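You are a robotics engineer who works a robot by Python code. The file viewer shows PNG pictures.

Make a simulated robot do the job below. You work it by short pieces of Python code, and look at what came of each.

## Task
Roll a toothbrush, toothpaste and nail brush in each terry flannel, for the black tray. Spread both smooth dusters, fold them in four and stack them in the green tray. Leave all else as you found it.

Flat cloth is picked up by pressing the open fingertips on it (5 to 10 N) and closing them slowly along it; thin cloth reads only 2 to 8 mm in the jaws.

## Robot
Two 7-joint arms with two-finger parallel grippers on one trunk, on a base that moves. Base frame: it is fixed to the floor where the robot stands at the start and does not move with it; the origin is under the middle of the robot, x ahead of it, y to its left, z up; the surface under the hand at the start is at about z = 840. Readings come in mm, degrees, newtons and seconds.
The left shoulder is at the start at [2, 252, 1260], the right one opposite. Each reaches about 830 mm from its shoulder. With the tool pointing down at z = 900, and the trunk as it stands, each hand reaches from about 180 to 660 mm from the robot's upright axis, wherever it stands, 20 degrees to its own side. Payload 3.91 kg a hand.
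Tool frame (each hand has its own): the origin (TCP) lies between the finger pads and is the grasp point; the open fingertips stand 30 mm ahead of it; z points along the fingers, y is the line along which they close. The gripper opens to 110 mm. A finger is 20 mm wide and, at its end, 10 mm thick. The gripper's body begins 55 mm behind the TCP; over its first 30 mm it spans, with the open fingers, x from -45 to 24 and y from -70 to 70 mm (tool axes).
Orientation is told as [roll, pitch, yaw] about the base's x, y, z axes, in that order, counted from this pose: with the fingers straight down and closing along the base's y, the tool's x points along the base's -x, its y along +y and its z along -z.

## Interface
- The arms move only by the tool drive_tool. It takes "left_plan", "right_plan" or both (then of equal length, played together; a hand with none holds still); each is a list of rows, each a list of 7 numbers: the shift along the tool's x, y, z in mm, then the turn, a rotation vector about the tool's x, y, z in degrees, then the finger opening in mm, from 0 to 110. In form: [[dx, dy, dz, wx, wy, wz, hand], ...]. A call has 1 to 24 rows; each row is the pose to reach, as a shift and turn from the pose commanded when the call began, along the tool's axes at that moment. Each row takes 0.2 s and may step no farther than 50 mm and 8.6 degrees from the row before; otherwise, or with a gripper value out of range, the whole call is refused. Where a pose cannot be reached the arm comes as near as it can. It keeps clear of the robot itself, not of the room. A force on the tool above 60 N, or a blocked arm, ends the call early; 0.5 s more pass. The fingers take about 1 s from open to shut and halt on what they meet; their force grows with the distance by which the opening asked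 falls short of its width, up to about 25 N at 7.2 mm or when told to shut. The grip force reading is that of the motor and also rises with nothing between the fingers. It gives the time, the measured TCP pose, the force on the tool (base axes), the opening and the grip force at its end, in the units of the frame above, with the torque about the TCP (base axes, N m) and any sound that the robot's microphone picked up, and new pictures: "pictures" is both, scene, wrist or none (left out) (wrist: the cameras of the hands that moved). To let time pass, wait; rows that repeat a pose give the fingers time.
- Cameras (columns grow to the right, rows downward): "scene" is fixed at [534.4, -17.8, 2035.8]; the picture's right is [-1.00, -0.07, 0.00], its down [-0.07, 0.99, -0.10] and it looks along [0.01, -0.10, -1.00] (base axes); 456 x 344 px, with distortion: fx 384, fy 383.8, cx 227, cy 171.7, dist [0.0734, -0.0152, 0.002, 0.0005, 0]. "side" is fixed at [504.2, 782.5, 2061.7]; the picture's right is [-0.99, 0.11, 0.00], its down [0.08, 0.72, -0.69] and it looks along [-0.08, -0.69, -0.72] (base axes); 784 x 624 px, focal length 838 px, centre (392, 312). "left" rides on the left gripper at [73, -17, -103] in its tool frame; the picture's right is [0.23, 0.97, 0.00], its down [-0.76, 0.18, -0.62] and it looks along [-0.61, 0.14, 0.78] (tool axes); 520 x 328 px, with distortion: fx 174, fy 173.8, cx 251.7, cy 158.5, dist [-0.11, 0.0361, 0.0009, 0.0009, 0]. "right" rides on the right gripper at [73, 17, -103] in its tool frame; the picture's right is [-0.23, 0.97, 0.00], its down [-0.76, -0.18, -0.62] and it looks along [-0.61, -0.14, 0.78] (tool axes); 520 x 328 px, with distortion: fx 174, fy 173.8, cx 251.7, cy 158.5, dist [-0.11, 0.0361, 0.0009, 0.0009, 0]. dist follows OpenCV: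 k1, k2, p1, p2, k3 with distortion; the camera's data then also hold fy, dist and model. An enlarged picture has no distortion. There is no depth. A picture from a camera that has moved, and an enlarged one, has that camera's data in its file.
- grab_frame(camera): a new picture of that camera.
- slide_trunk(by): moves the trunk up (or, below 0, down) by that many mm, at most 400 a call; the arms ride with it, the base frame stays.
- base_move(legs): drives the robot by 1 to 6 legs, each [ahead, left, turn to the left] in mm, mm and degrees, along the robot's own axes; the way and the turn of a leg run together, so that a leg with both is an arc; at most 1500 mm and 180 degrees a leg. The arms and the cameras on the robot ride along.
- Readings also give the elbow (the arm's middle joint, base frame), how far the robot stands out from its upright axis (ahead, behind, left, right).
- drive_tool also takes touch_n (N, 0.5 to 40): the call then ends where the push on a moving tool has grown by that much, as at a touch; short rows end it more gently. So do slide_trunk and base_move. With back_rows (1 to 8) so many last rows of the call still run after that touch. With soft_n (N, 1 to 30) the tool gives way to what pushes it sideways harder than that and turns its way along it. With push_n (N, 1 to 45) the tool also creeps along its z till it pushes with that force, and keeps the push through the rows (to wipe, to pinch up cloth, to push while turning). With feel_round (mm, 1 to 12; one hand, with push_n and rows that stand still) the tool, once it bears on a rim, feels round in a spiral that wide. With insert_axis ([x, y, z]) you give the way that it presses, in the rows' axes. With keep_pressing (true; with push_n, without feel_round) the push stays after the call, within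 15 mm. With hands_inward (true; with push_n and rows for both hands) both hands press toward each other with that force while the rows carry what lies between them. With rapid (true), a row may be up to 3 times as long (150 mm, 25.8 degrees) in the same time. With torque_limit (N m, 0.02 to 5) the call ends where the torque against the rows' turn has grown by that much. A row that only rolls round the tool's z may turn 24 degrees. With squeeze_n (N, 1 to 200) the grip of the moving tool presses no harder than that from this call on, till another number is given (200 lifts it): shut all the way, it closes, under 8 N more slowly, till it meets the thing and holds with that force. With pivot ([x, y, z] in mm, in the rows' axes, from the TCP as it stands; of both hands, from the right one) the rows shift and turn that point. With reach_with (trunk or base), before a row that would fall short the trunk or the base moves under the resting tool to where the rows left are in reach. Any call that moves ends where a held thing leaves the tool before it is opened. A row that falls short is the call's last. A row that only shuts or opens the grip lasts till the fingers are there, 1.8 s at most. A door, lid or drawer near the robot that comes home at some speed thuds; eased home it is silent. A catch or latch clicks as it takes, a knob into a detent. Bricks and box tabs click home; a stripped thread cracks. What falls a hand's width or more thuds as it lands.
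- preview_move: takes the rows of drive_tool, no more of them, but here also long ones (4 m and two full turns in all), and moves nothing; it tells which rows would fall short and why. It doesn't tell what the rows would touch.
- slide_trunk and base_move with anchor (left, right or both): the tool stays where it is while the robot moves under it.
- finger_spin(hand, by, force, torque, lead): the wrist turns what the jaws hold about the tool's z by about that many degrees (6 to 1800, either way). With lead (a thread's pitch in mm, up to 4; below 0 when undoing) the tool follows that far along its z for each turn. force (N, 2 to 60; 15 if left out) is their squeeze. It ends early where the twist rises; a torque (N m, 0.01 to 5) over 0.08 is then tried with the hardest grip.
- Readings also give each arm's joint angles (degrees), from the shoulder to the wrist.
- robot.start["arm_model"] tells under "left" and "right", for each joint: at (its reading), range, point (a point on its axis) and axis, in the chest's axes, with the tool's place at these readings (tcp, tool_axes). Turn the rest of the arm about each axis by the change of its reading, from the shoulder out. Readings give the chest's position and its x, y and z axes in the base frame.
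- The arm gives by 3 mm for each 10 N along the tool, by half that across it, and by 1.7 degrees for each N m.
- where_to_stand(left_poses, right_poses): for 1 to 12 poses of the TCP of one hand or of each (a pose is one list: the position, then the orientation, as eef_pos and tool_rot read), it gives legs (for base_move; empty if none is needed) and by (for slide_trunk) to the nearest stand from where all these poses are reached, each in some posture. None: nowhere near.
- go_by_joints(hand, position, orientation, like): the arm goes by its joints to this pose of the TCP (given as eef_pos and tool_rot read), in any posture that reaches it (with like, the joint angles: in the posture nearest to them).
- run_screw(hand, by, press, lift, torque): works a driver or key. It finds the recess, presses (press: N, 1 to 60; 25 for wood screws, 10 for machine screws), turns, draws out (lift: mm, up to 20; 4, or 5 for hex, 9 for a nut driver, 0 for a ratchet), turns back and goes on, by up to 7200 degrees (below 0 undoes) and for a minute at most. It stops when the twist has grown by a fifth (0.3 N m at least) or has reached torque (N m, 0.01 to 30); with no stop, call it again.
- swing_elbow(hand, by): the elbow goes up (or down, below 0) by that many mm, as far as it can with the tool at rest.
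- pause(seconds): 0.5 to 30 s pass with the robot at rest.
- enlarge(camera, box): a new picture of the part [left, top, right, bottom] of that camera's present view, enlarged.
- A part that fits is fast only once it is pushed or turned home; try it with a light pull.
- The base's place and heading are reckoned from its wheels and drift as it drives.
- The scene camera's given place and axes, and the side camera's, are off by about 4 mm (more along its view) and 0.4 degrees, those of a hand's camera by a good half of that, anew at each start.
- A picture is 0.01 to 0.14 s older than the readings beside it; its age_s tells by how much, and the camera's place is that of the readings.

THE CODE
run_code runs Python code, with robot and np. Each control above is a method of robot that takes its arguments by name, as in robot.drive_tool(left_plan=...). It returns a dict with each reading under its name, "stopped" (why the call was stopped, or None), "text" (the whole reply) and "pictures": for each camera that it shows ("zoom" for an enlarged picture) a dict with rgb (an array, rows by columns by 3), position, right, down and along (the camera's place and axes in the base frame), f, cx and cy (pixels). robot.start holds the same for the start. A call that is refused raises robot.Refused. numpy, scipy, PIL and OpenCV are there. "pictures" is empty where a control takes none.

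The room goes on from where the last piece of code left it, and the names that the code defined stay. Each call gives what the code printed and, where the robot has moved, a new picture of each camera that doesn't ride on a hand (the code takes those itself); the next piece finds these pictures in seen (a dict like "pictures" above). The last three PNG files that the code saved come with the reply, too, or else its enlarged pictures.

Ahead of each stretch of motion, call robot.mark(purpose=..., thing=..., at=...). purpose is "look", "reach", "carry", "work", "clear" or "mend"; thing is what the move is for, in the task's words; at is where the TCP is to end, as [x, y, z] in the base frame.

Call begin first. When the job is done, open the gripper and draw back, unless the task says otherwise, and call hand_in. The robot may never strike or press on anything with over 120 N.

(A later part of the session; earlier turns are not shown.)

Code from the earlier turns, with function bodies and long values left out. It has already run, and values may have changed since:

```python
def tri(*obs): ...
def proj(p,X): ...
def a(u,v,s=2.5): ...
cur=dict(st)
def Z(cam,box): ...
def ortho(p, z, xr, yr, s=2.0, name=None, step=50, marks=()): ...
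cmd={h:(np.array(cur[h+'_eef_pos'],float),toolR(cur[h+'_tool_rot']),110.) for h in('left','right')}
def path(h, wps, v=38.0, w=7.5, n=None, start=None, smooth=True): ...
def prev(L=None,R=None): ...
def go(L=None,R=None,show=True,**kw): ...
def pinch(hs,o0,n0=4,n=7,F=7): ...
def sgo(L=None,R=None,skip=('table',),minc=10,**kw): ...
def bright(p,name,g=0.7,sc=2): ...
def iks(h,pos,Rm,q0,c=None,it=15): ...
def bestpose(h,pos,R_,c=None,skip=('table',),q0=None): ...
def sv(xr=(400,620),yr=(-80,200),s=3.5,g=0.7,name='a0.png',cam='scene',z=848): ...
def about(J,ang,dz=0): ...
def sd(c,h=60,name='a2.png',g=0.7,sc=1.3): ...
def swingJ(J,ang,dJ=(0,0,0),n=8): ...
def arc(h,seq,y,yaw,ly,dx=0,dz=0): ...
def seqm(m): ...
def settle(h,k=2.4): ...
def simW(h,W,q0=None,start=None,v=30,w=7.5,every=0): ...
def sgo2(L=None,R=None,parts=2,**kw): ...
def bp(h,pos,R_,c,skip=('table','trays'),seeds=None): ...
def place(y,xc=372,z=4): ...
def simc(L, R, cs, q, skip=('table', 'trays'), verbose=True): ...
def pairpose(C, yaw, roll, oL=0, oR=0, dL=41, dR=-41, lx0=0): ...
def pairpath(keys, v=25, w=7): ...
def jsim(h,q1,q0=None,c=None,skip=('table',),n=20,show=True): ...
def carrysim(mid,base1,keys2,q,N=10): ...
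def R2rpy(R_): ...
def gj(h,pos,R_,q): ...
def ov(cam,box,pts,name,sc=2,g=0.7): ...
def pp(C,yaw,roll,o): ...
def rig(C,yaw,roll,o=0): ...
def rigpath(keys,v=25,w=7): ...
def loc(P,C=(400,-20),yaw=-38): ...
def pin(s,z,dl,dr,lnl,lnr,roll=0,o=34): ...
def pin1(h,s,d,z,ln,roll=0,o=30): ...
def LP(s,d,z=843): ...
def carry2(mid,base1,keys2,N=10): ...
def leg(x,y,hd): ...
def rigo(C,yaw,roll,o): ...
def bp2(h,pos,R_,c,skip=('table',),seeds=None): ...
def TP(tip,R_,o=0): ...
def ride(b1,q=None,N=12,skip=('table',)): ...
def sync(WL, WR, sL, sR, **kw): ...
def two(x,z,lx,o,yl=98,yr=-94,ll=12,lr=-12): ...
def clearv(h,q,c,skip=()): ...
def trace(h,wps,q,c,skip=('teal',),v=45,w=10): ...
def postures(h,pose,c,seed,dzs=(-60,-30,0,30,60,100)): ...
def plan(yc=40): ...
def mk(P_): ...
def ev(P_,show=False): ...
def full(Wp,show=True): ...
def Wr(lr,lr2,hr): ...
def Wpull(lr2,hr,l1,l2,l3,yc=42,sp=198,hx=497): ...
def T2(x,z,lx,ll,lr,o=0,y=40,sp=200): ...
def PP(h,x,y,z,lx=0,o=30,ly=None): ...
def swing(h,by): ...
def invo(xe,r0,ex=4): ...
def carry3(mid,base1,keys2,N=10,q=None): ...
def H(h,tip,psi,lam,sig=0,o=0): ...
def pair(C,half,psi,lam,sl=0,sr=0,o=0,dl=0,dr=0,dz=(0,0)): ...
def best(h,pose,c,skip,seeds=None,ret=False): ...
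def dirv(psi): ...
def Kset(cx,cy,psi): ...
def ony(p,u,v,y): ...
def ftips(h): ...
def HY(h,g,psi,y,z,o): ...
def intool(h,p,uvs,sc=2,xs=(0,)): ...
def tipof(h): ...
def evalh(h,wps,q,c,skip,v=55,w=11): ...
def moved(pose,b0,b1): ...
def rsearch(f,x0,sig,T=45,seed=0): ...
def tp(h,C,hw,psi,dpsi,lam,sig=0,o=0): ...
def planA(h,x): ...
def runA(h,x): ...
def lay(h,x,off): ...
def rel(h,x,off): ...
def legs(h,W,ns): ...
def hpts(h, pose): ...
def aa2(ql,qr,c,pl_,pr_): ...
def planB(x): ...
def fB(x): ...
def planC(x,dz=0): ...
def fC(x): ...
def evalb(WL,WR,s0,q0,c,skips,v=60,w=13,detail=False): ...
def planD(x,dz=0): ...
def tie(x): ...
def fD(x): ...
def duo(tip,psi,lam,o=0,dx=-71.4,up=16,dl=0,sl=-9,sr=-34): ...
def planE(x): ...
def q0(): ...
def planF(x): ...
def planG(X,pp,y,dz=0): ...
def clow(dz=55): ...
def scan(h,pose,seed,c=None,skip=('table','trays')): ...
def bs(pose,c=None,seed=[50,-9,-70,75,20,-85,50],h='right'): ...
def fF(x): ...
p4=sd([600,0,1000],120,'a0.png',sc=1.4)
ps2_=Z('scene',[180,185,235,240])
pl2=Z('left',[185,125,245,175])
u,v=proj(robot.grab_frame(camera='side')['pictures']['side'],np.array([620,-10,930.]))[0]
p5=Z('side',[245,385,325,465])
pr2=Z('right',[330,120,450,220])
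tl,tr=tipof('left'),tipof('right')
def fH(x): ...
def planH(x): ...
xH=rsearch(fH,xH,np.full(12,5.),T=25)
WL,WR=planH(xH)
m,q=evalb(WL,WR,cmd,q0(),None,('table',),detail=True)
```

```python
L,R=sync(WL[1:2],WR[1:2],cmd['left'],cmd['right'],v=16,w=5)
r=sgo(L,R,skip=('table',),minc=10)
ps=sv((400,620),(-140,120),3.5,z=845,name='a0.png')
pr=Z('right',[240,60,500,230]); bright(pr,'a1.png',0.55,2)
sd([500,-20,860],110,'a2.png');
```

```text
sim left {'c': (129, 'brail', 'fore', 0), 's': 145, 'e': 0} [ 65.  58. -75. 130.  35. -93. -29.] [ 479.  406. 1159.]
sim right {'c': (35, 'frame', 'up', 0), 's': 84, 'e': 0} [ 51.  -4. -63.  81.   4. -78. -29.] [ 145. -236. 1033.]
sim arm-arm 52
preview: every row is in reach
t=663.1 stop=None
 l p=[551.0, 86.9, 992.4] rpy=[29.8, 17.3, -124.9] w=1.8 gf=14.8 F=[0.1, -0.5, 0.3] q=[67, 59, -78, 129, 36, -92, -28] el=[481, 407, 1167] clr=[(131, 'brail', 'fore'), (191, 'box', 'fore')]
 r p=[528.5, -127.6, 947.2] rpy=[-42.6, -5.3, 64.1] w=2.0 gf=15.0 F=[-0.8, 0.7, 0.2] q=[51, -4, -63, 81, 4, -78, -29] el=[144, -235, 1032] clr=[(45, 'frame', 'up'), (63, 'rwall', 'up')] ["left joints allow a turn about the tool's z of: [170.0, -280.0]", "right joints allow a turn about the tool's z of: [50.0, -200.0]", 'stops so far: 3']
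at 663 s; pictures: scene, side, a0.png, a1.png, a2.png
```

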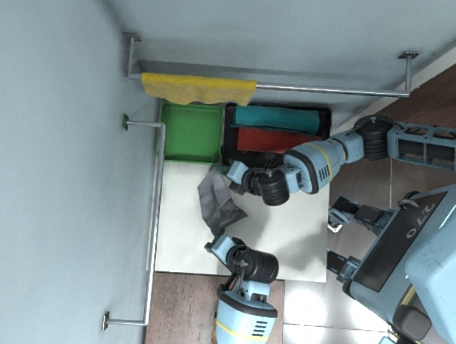

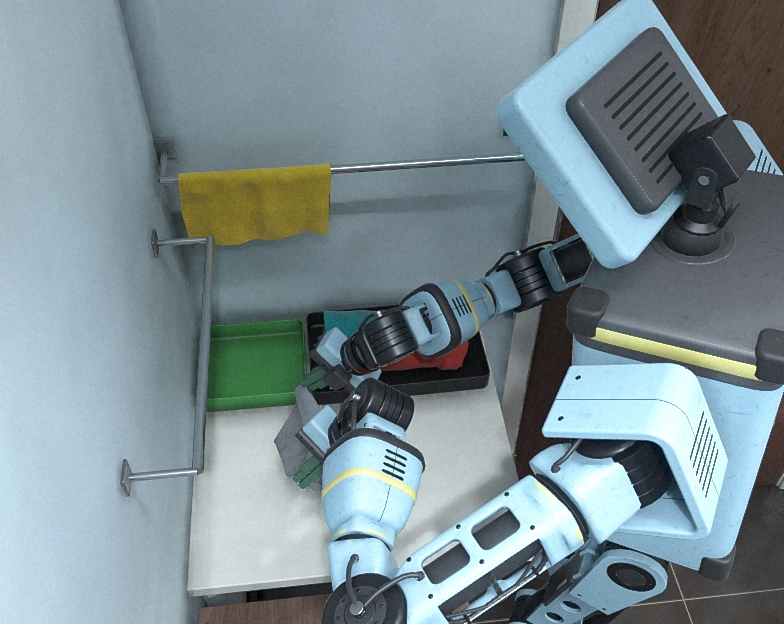

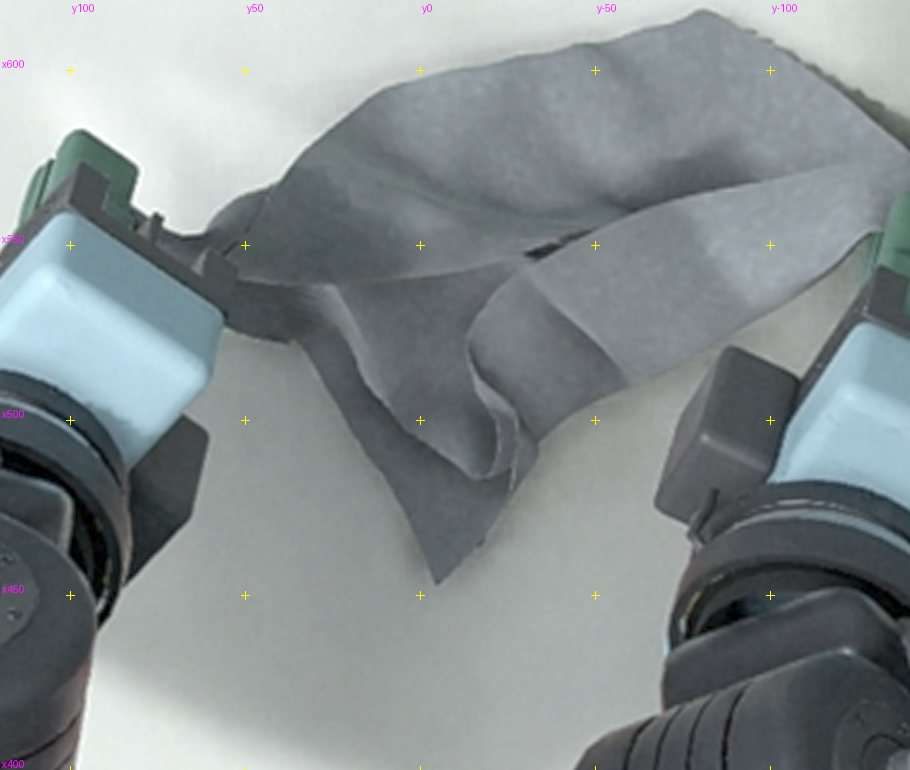

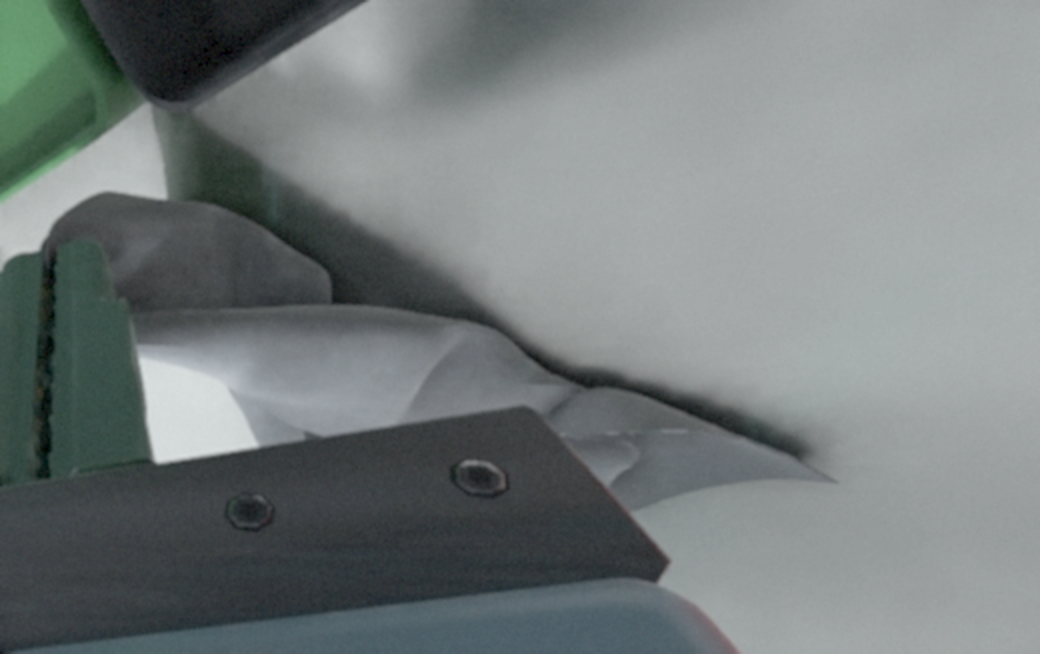

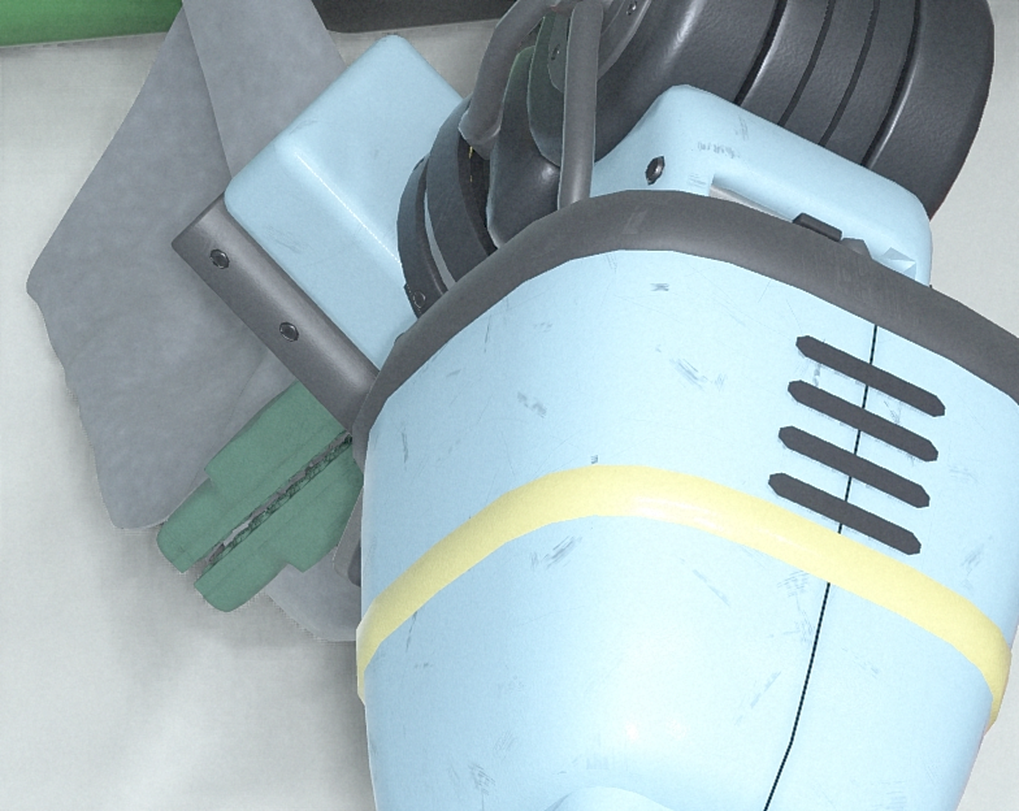

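```python
tl,tr=tipof('left'),tipof('right'); print(tl,tr)
WL=[H('left',tl+[22,0,-12],-45,-28,-20,0)]*2+[H('left',tl+[22,0,-12],-45,-28,-20,0)]
WR=[H('right',[598,-126,886],-34,-42,-10,0),H('right',[592,-124,892],-35,-41,-10,30),H('right',[520,-85,925],-52,-26,-16,36)]
WL.append(WL[-1]); WR.append(H('right',[458,-12,878],-80,0,-22,36))
m,q=evalb(WL,WR,cmd,q0(),None,('table',),detail=True)
```

```text
[567.30366475  84.52904656 971.        ] [ 548.12940135 -134.63378702  926.        ]
0 (52, 'err') (31, 'j2') 89 [67, 59, -78, 125, 36, -88, -31] [61, -10, -75, 59, 13, -63, -18] [185, -221, 1076]
1 (54, 'err') (33, 'j2') 87 [67, 59, -78, 125, 36, -88, -31] [61, -9, -75, 62, 13, -66, -18] [184, -223, 1076]
2 (54, 'err') (43, 'j2') 62 [67, 59, -78, 125, 36, -88, -31] [57, -8, -67, 80, 18, -88, -5] [169, -227, 1058]
3 (54, 'err') (28, 'j2') 59 [67, 59, -78, 125, 36, -88, -31] [40, -10, -59, 86, 17, -90, 22] [122, -180, 999]
at 663 s; pictures: none, as the robot has not moved
```

```python
robot.mark(purpose='mend',thing='grey duster',at=[float(v) for v in WR[0][0].round()])
L,R=sync(WL[:1],WR[:1],cmd['left'],cmd['right'],v=18,w=5)
R+=path('right',[WR[1]],start=WR[0],n=3); L+=[L[-1]]*3
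r=sgo(L,R,skip=('table',),minc=10)
ps=sv((400,660),(-160,120),3.2,z=845,name='a0.png')
pr=robot.grab_frame(camera='right')['pictures']['right']; bright(pr,'a1.png',0.6,2)
```

```text
sim left {'c': (120, 'brail', 'fore', 3), 's': 191, 'e': 0.1} [ 67.  59. -78. 125.  36. -88. -31.] [ 482.  407. 1167.]
sim right {'c': (53, 'frame', 'up', 0), 's': 74, 'e': 0} [ 58. -10. -69.  62.   9. -67. -21.] [ 179. -214. 1065.]
sim arm-arm 58
preview: every row is in reach
t=665.1 stop=None
 l p=[573.1, 86.6, 980.1] rpy=[29.3, 17.0, -125.1] w=1.8 gf=14.9 F=[0.0, -0.5, 0.5] q=[67, 59, -78, 124, 36, -87, -30] el=[481, 408, 1165] clr=[(119, 'brail', 'fore'), (173, 'bwall', 'hand')]
 r p=[572.9, -118.3, 913.0] rpy=[-41.5, -7.6, 61.4] w=29.8 gf=0.0 F=[-0.4, 0.5, 0.3] q=[53, -12, -62, 62, 3, -67, -27] el=[170, -198, 1049] clr=[(71, 'trays', 'hand'), (82, 'frame', 'up')] ["left joints allow a turn about the tool's z of: [170.0, -280.0]", "right joints allow a turn about the tool's z of: [10.0, -190.0]", 'stops so far: 3']
at 665 s; pictures: scene, side, a0.png, a1.png
```

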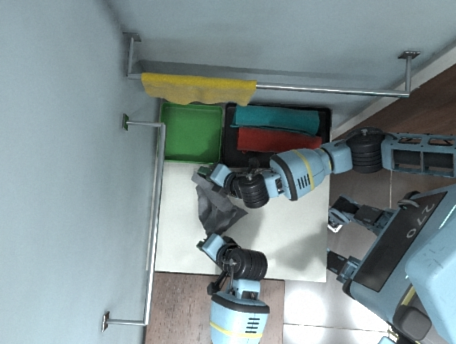

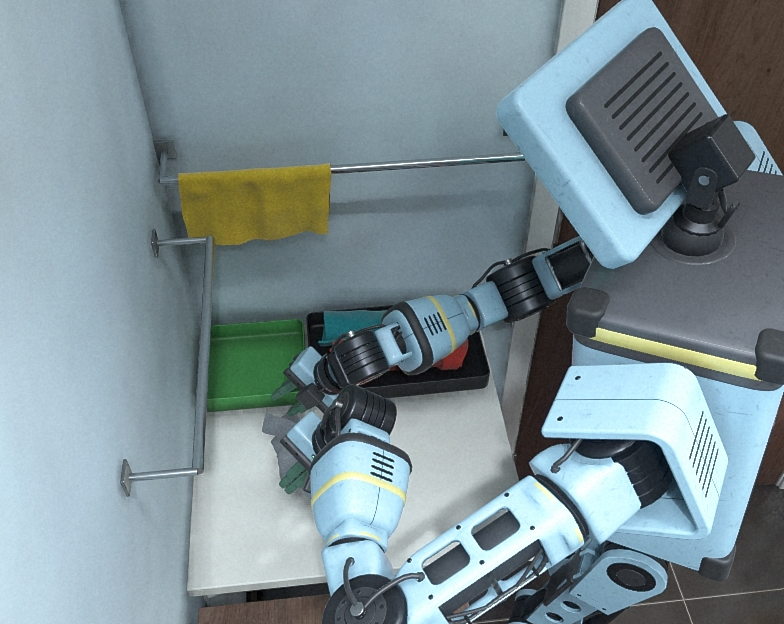

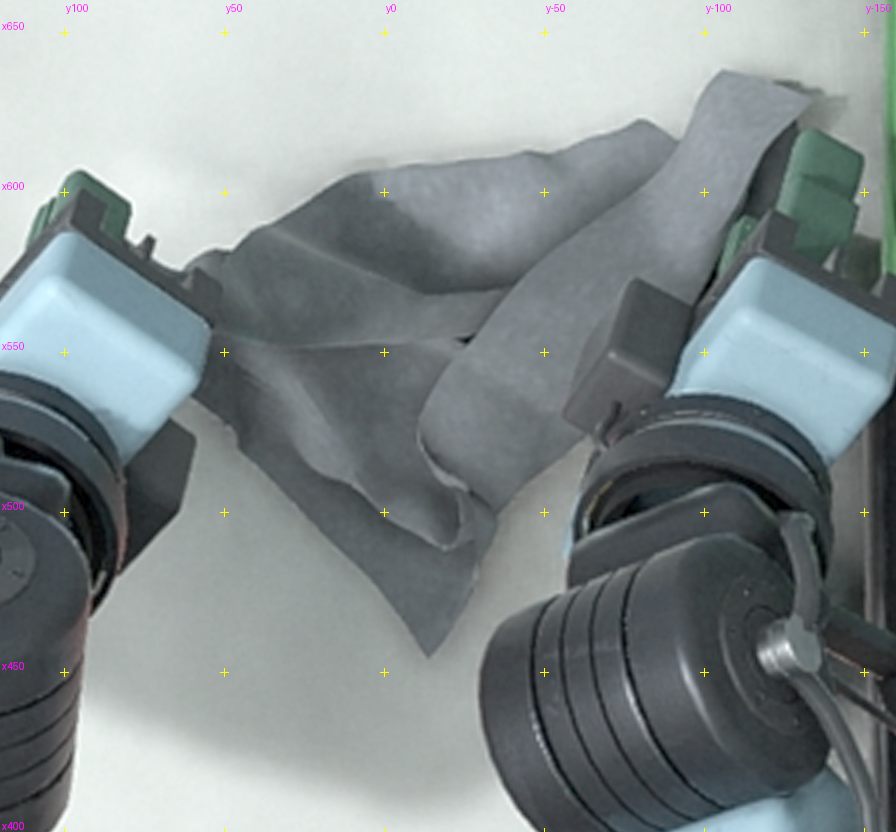

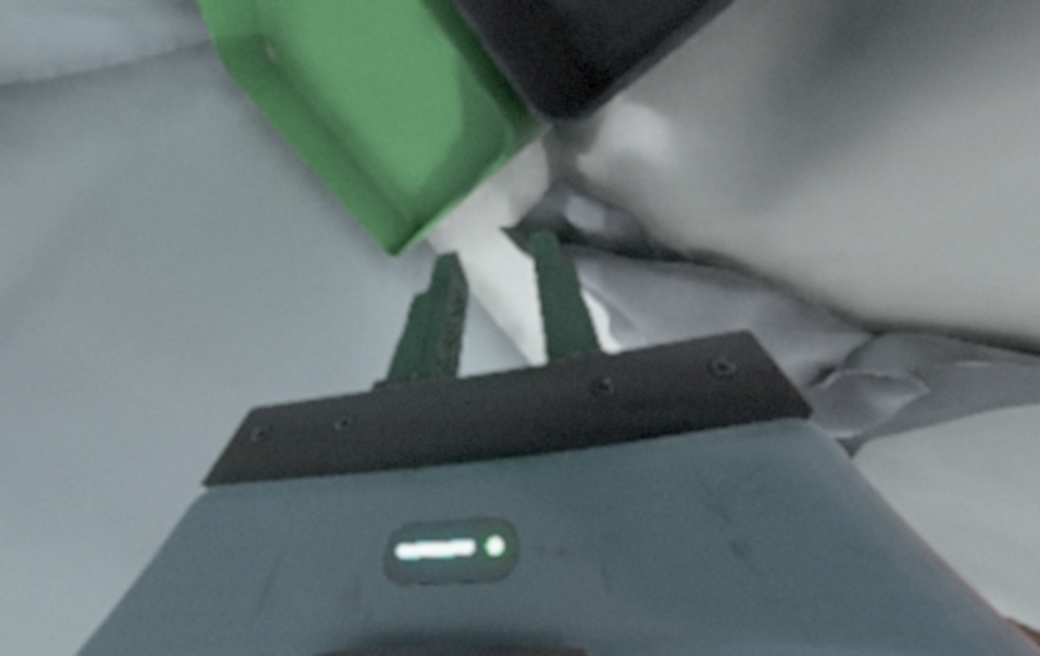

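```python
for sg in(-8,-12,-16):
    WR=[H('right',[520,-85,925],-52,-26,-16,40),H('right',[462,-16,880],-76,0,sg-4,42),H('right',[470,-10,845],-78,0,sg,42)]
    m,q=evalb([cmd['left']]*3,WR,cmd,q0(),None,('table',),detail=True); print(bs(WR[-1]))
    Rr=path('right',WR); prev(None,Rr)
```

```text
0 (54, 'err') (17, 'j2') 62 [67, 59, -78, 125, 36, -88, -31] [48, -12, -56, 80, 7, -90, -15] [154, -190, 1029]
1 (54, 'err') (17, 'j2') 46 [67, 59, -78, 125, 36, -88, -31] [52, -12, -65, 76, 32, -93, 22] [165, -196, 1043]
2 (54, 'err') (-8, 'j2') 45 [67, 59, -78, 125, 36, -88, -31] [52, -16, -66, 64, 32, -90, 21] [174, -172, 1050]
(13, (67, 'frame', 'up'), 98, [71, -13, -93, 64, 61, -75, 35], [211, -216, 1120])
preview: every row is in reach
0 (54, 'err') (17, 'j2') 62 [67, 59, -78, 125, 36, -88, -31] [48, -12, -56, 80, 7, -90, -15] [154, -190, 1029]
1 (54, 'err') (18, 'j2') 54 [67, 59, -78, 125, 36, -88, -31] [46, -12, -61, 80, 25, -93, 19] [146, -187, 1021]
2 (54, 'err') (19, 'j2') 53 [67, 59, -78, 125, 36, -88, -31] [56, -12, -74, 69, 39, -84, 28] [176, -202, 1058]
(29, (54, 'frame', 'up'), 100, [69, -10, -91, 69, 55, -74, 37], [201, -227, 1106])
preview: every row is in reach
0 (54, 'err') (17, 'j2') 62 [67, 59, -78, 125, 36, -88, -31] [48, -12, -56, 80, 7, -90, -15] [154, -190, 1029]
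1 (54, 'err') (18, 'j2') 60 [67, 59, -78, 125, 36, -88, -31] [41, -12, -57, 84, 18, -92, 16] [128, -177, 1004]
2 (54, 'err') (20, 'j2') 62 [67, 59, -78, 125, 36, -88, -31] [48, -12, -66, 73, 27, -85, 24] [152, -189, 1028]
(43, (42, 'frame', 'up'), 104, [68, -8, -92, 73, 51, -72, 40], [195, -239, 1101])
preview: every row is in reach
at 665 s; pictures: scene, side
```

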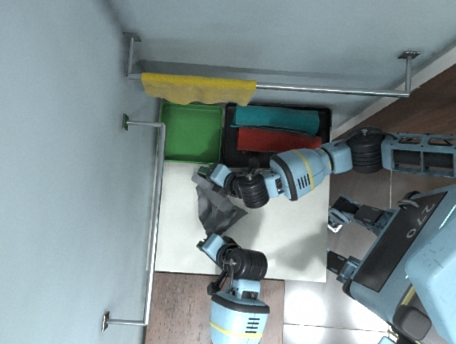

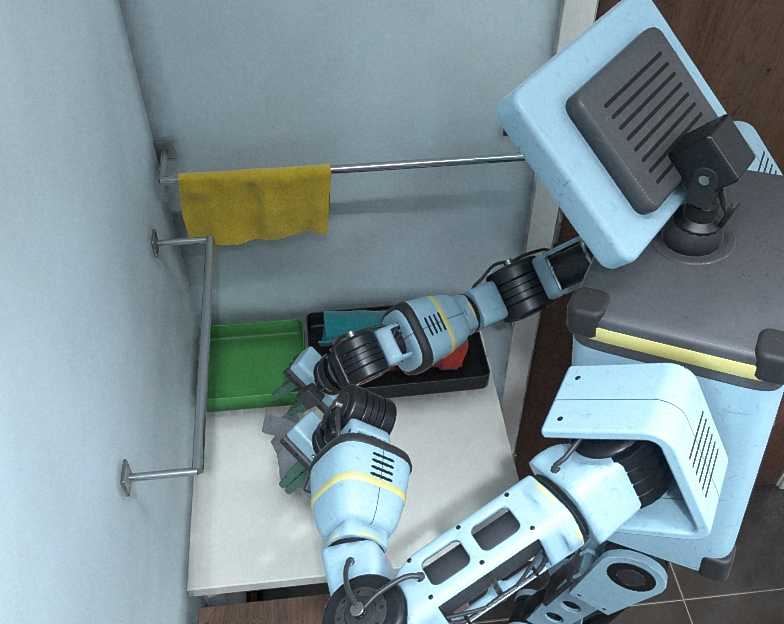

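```python
robot.mark(purpose='mend',thing='grey duster',at=[452,-14,900])
R=path('right',[H('right',[560,-110,915],-42,-34,-13,36),H('right',[505,-70,915],-56,-21,-19,42)])
r=sgo(None,R,skip=('table',),minc=10)
if cur['right_elbow'][1]>-262:
    R=path('right',[H('right',[462,-14,866],-77,0,-18,42)])
    r=sgo(None,R,skip=('table',),minc=10)
pr=Z('right',[170,70,350,190]); bright(pr,'a0.png',0.6,2)
ortho(pr,843,(420,540),(-70,50),7,'a1.png',10);
```

```text
sim right {'c': (80, 'frame', 'up', 0), 's': 48, 'e': 0} [ 44. -12. -54.  83.   7. -91. -12.] [ 141. -179. 1015.]
sim arm-arm 29
preview: every row is in reach
t=666.3 stop=None
 l p=[573.0, 86.3, 980.9] rpy=[29.4, 17.0, -125.0] w=1.8 gf=14.8 F=[0.3, -0.1, 0.3] q=[67, 59, -78, 124, 36, -88, -30] el=[481, 408, 1166] clr=[(120, 'brail', 'fore'), (173, 'bwall', 'hand')]
 r p=[491.0, -67.5, 941.4] rpy=[-22.3, -17.6, 40.9] w=41.8 gf=0.0 F=[-0.6, 0.1, 0.0] q=[45, -12, -56, 83, 8, -91, -11] el=[143, -186, 1018] clr=[(94, 'frame', 'up'), (100, 'trays', 'up')] ["right joints allow a turn about the tool's z of: [0.0, -210.0]", 'stops so far: 3']
sim right {'c': (94, 'frame', 'up', 0), 's': 46, 'e': 0} [ 43. -11. -60.  80.  21. -90.  19.] [ 135. -181. 1010.]
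sim arm-arm 24
preview: every row is in reach
t=667.6 stop=None
 l p=[573.1, 86.4, 980.4] rpy=[29.3, 17.0, -125.0] w=1.8 gf=15.8 F=[0.2, -0.6, 0.4] q=[67, 59, -78, 124, 36, -87, -30] el=[481, 408, 1166] clr=[(120, 'brail', 'fore'), (173, 'bwall', 'hand')]
 r p=[452.3, -17.3, 893.8] rpy=[0.0, -17.7, 12.6] w=41.8 gf=0.1 F=[-0.3, -0.1, 0.2] q=[44, -11, -60, 80, 21, -90, 19] el=[135, -182, 1011] clr=[(97, 'trays', 'up'), (98, 'frame', 'up')] ["right joints allow a turn about the tool's z of: [0.0, -230.0]", 'stops so far: 3']
at 668 s; pictures: scene, side, a0.png, a1.png
```

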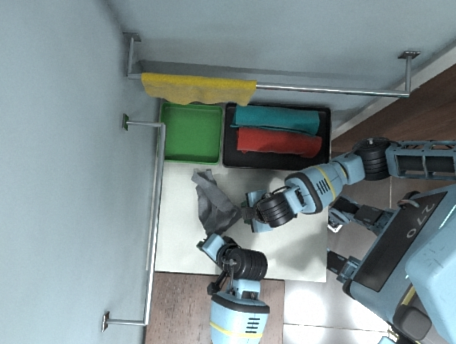

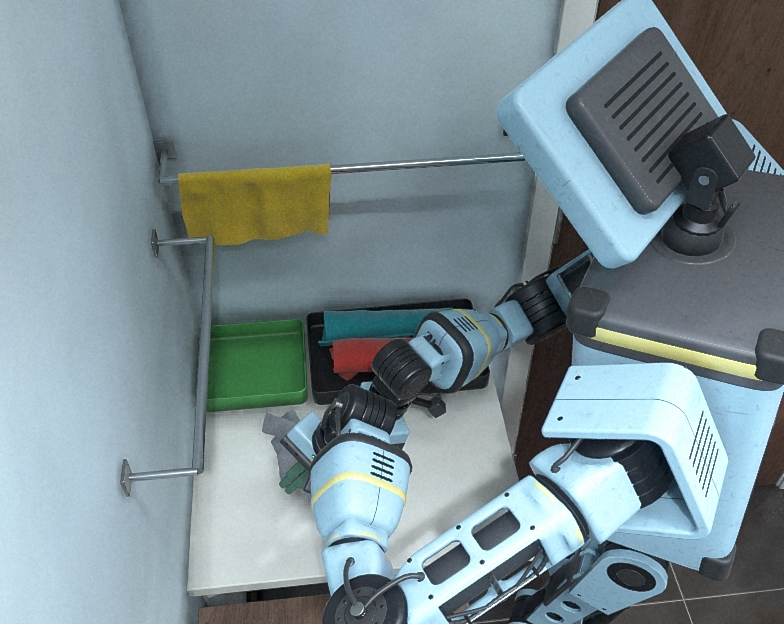

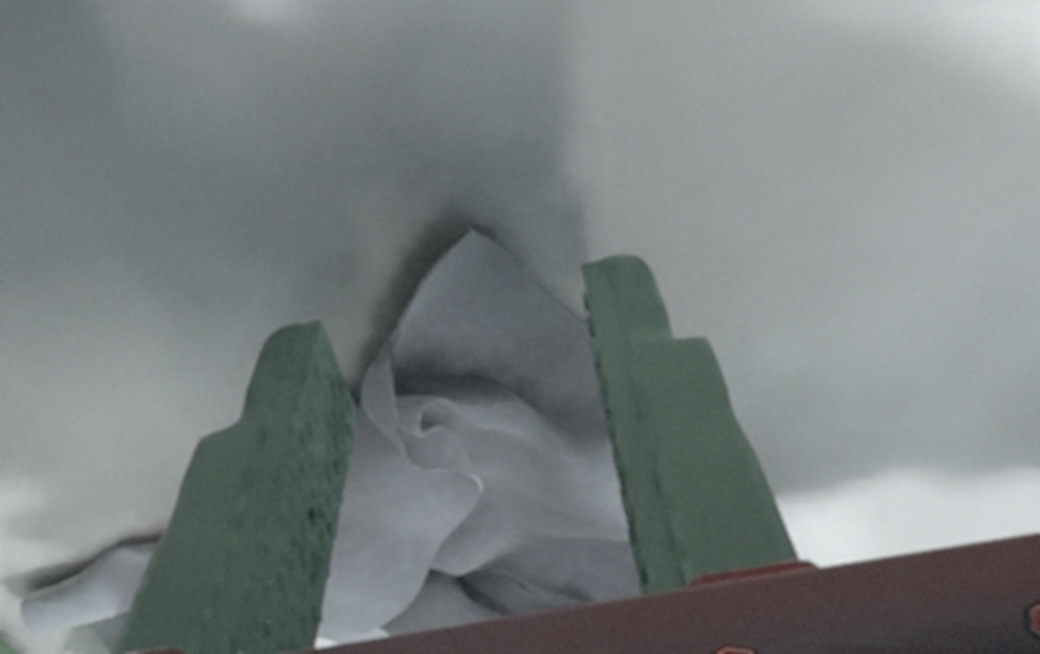

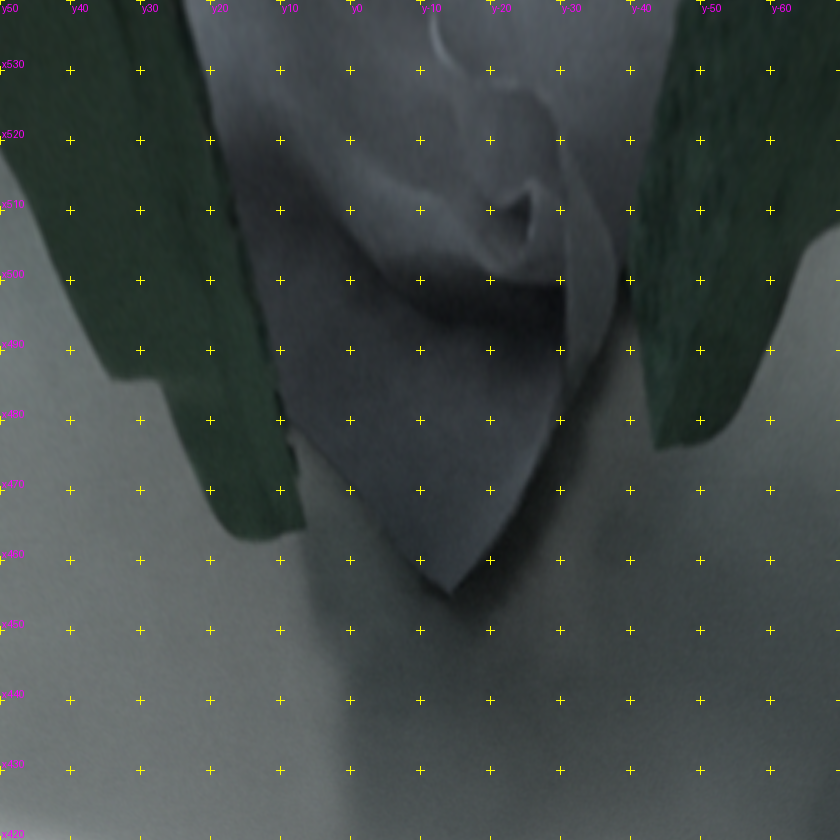

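```python
pz=Z('right',[215,95,305,165]); bright(pz,'a0.png',0.55,2)
print(tri((ps,*proj(ps,np.array([455,-14,845.]))[0]),(pr,*a(472,229,2))), pr['position'])
robot.mark(purpose='mend',thing='grey duster',at=[462,-13,872])
R=path('right',[H('right',[468,-11.5,846],-80,0,-12,44)],n=3)
r=sgo(None,R,skip=('table',),minc=10)
pr=Z('right',[170,70,350,190]); bright(pr,'a1.png',0.6,2)
ortho(pr,843,(420,540),(-70,50),7,'a2.png',10);
```

```text
(array([454.9, -14. , 843.5]), [0.1, 0.1]) [349.80907162 -22.58795838 969.        ]
sim right {'c': (82, 'frame', 'up', 2), 's': 55, 'e': 0} [ 55. -12. -72.  70.  36. -86.  29.] [ 171. -198. 1051.]
sim arm-arm 14
preview: every row is in reach
t=669.4 stop=None
 l p=[573.0, 86.4, 980.3] rpy=[29.3, 17.0, -125.1] w=1.8 gf=15.2 F=[0.2, -0.6, 0.3] q=[67, 59, -78, 125, 36, -88, -30] el=[481, 408, 1165] clr=[(120, 'brail', 'fore'), (173, 'bwall', 'hand')]
 r p=[461.3, -13.6, 874.9] rpy=[-0.2, -12.1, 10.1] w=44.8 gf=0.0 F=[-1.1, 0.2, 0.0] q=[54, -12, -72, 70, 35, -86, 29] el=[170, -198, 1049] clr=[(82, 'frame', 'up'), (100, 'rwall', 'up')] ["right joints allow a turn about the tool's z of: [20.0, -220.0]", 'stops so far: 3']
at 669 s; pictures: scene, side, a0.png, a1.png, a2.png
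```

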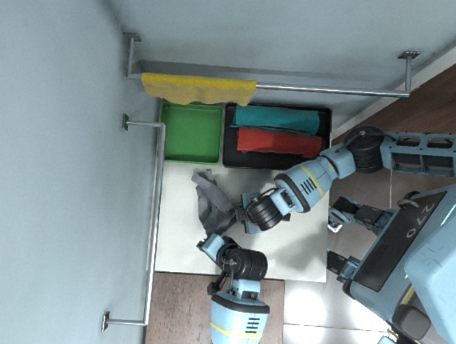

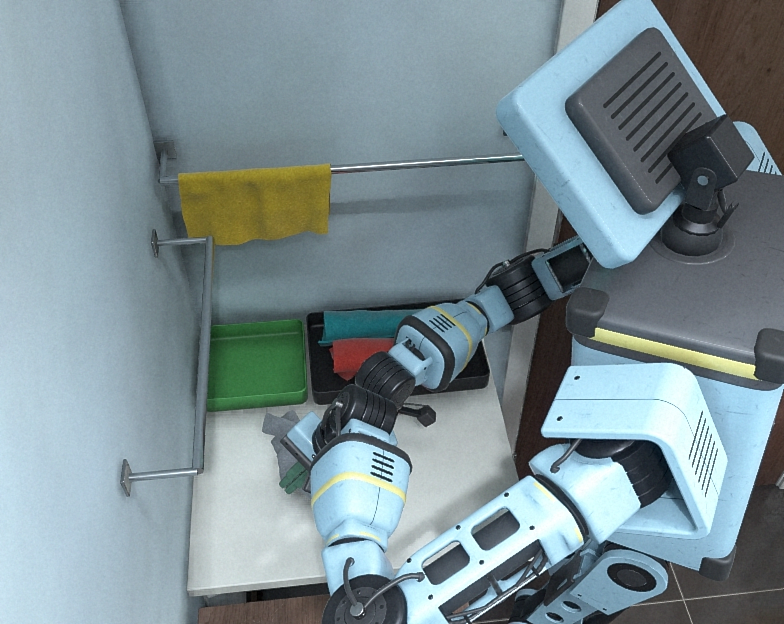

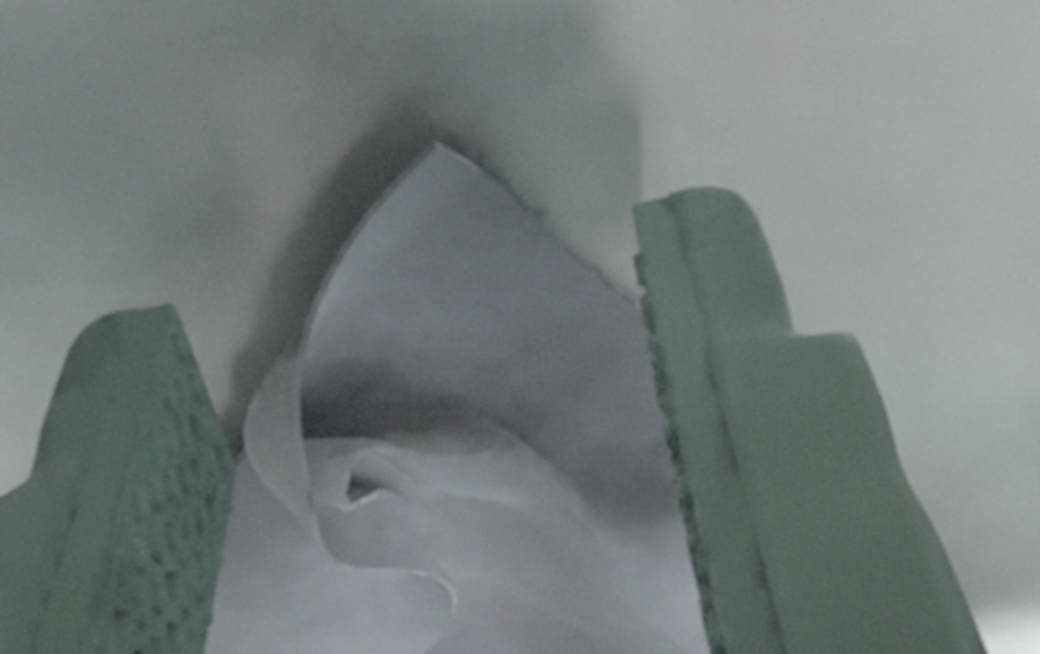

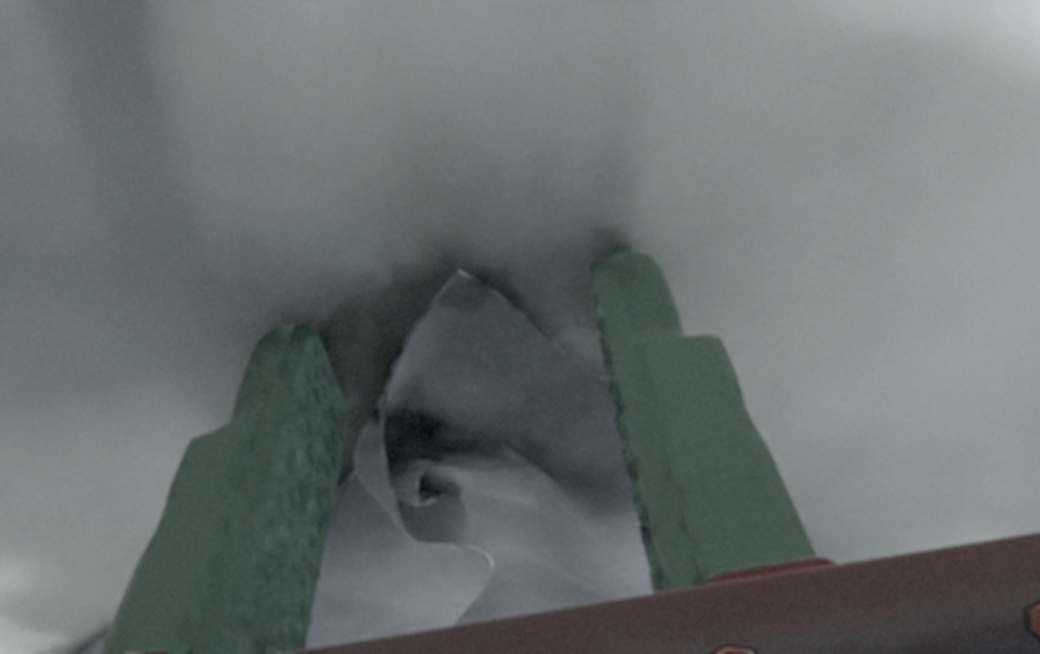

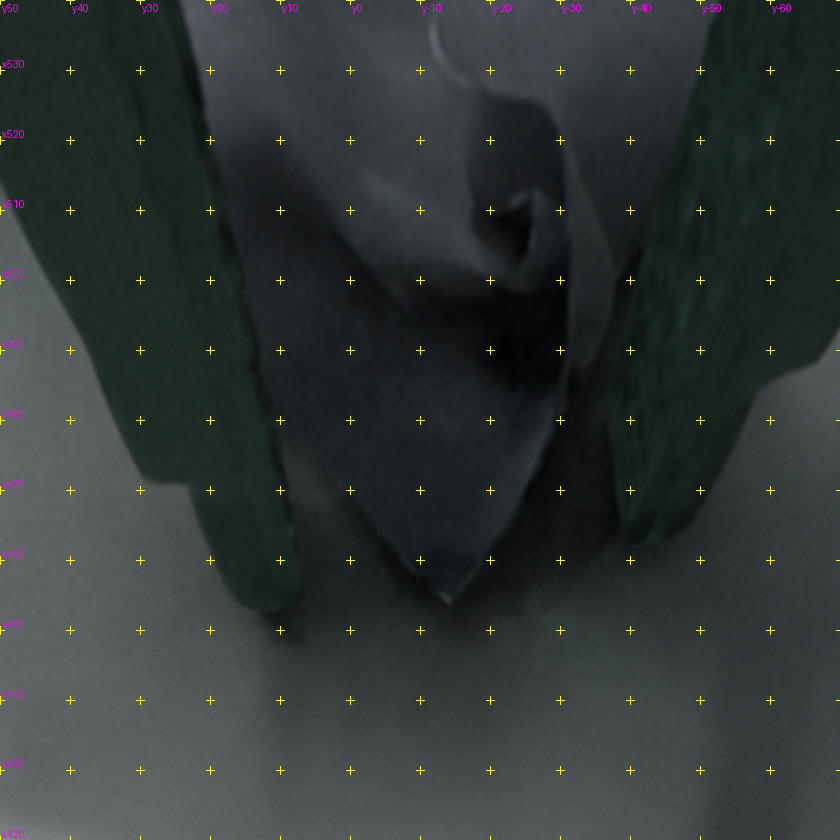

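```python
robot.mark(purpose='mend',thing='grey duster',at=[469,-12,871])
R=path('right',[H('right',[475,-10,844.5],-80,0,-11,44)],n=1)
m,q=evalb([cmd['left']],[R[-1]],cmd,q0(),None,('table',),detail=True)
r=go(None,R)
r=pinch(['right'],44,n0=2,n=8,F=6)
pr=Z('right',[170,70,350,190]); bright(pr,'a1.png',0.55,2)
```

```text
0 (54, 'err') (18, 'j2') 49 [67, 59, -78, 125, 36, -88, -31] [64, -12, -84, 66, 49, -79, 34] [195, -211, 1087]
t=670.0 stop=None
 l p=[573.2, 86.6, 980.1] rpy=[29.3, 17.0, -125.0] w=1.8 gf=15.2 F=[0.5, -0.7, 0.4] q=[67, 59, -78, 125, 36, -88, -30] el=[481, 408, 1165] clr=[(119, 'brail', 'fore'), (173, 'bwall', 'hand')]
 r p=[468.5, -11.8, 873.6] rpy=[-0.1, -11.0, 10.1] w=44.8 gf=0.1 F=[-0.8, 0.4, 0.3] q=[55, -14, -71, 66, 36, -86, 28] el=[176, -190, 1054] clr=[(90, 'frame', 'up'), (101, 'trays', 'hand')] ["right joints allow a turn about the tool's z of: [0.0, -210.0]", 'stops so far: 3']
t=673.0 stop=None
 l p=[572.7, 86.8, 980.5] rpy=[29.3, 17.0, -125.0] w=1.8 gf=14.8 F=[0.0, -0.5, 0.4] q=[67, 59, -78, 125, 36, -88, -30] el=[481, 408, 1165] clr=[(120, 'brail', 'fore'), (173, 'bwall', 'hand')]
 r p=[468.8, -9.7, 871.7] rpy=[0.3, -10.8, 9.8] w=1.8 gf=14.9 F=[-1.4, 2.8, 6.9] q=[55, -14, -71, 65, 36, -85, 27] el=[177, -187, 1055] clr=[(93, 'frame', 'up'), (101, 'trays', 'hand')] ["right joints allow a turn about the tool's z of: [0.0, -210.0]", 'stops so far: 3']
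at 673 s; pictures: scene, side, a1.png
```

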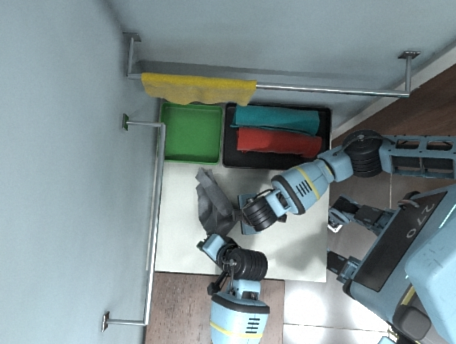

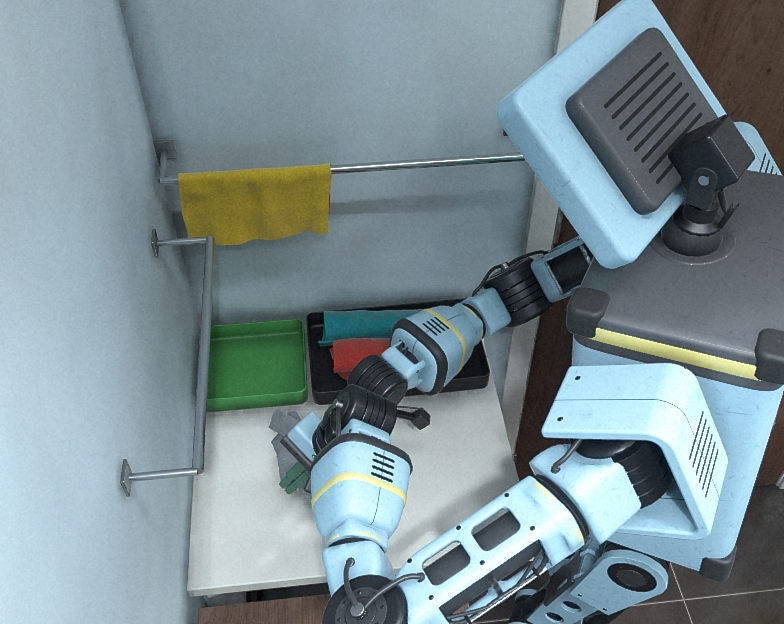

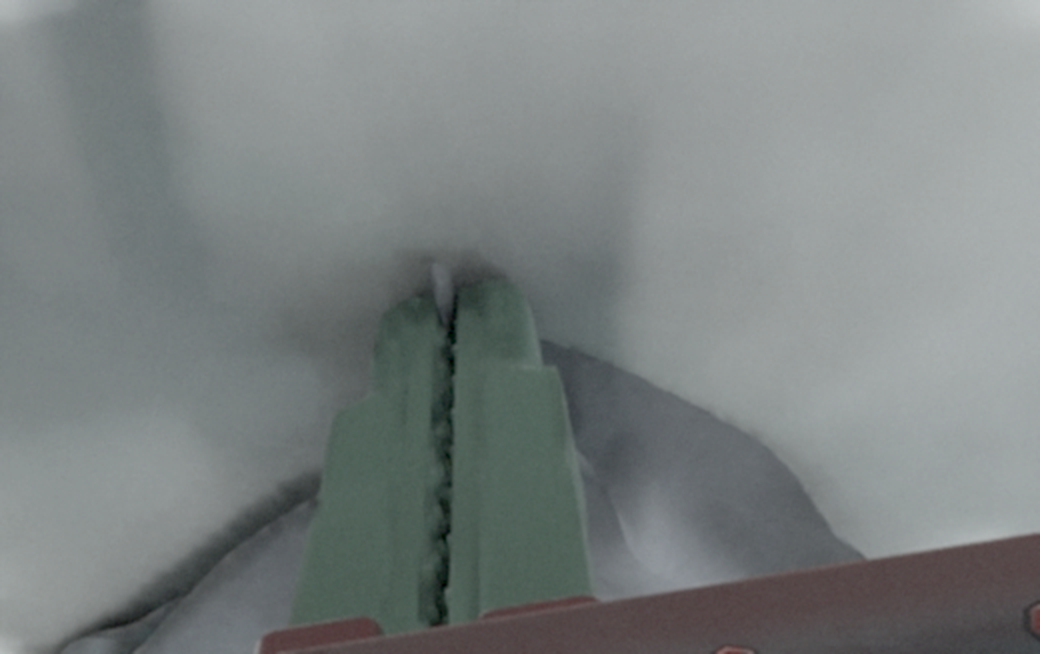

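```python
settle('right'); tl,tr=tipof('left'),tipof('right'); print(tl,tr)
def planI(x):
    WL=[H('left',tl+[3,3,10],-45,-28,-20,0),H('left',[596,95,1020],-43+x[0],-30+x[1],-18+x[2],0),H('left',[600,100,1108],-40+x[3],-36+x[4],-14+x[5],0)]
    WR=[H('right',tr+[-4,-12,20],-77,-5,-17,0),H('right',[490+x[12],-80,955],-60+x[6],-30+x[7],-18+x[8],0),H('right',[570,-113,1095],-42+x[9],-60+x[10],-10+x[11],0)]
    return WL,WR
def fI(x):
    m,_=evalb(*planI(x),cmd,q0(),None,('table',),v=60,w=14); m=m[1:]; return np.minimum(m,38).min()*2+np.minimum(m,38).mean()*3-0.4*np.sum((x/8)**2)
xI=rsearch(fI,np.zeros(13),np.full(13,6.),T=40); print(xI.round(0))
WL,WR=planI(xI); m,q=evalb(WL,WR,cmd,q0(),None,('table',),detail=True)
```

```text
[589.30366475  84.52904656 959.        ] [474.31259857  -8.58840392 839.35678643]
evals 373 score 149.5
[ 1.  2. -1. -0.  2. -1. -6. -1.  0. -2. -3.  4.  1.]
0 (51, 'err') (35, 'j2') 62 [68, 60, -77, 125, 37, -88, -32] [55, -9, -74, 76, 31, -86, 29] [166, -213, 1048]
1 (54, 'err') (38, 'frame up') 60 [73, 62, -73, 128, 45, -93, -33] [68, -6, -82, 87, 24, -97, 22] [193, -248, 1102]
2 (47, 'jl') (22, 'j2') 60 [80, 66, -65, 132, 54, -94, -34] [83, -11, -86, 80, 11, -97, 2] [228, -237, 1181]
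at 673 s; pictures: none, as the robot has not moved
```

```python
robot.mark(purpose='mend',thing='grey duster',at=[490,-95,980])
WR[1]=H('right',[486,-88,960],-58,-34,-17,0)
L,R=sync(WL[:2],WR[:2],cmd['left'],cmd['right'],v=26,w=6.5)
r=sgo(L,R,skip=('table',),minc=10)
ps=Z('scene',[165,150,275,270]); bright(ps,'a0.png',0.6,2.2)
```

```text
sim left {'c': (100, 'brail', 'hand', 7), 's': 201, 'e': 0.1} [ 73.  62. -73. 128.  45. -93. -33.] [ 484.  417. 1192.]
sim right {'c': (11, 'frame', 'up', 7), 's': 73, 'e': 0} [ 69.  -3. -83.  92.  24. -95.  17.] [ 186. -269. 1105.]
sim arm-arm 17
preview: every row is in reach
t=675.1 stop=None
 l p=[580.6, 96.9, 1040.7] rpy=[28.9, 15.9, -123.4] w=1.8 gf=14.6 F=[0.0, -0.6, 0.3] q=[72, 62, -73, 127, 45, -92, -33] el=[483, 418, 1190] clr=[(100, 'brail', 'hand'), (164, 'bwall', 'hand')]
 r p=[470.0, -79.7, 984.3] rpy=[-35.6, -13.9, 41.5] w=1.8 gf=15.0 F=[-0.2, 0.3, 0.3] q=[69, -3, -84, 92, 24, -96, 17] el=[186, -269, 1105] clr=[(11, 'frame', 'up'), (29, 'rwall', 'up')] ["left joints allow a turn about the tool's z of: [150.0, -240.0]", "right joints allow a turn about the tool's z of: [110.0, -220.0]", 'stops so far: 3']
at 675 s; pictures: scene, side, a0.png
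```

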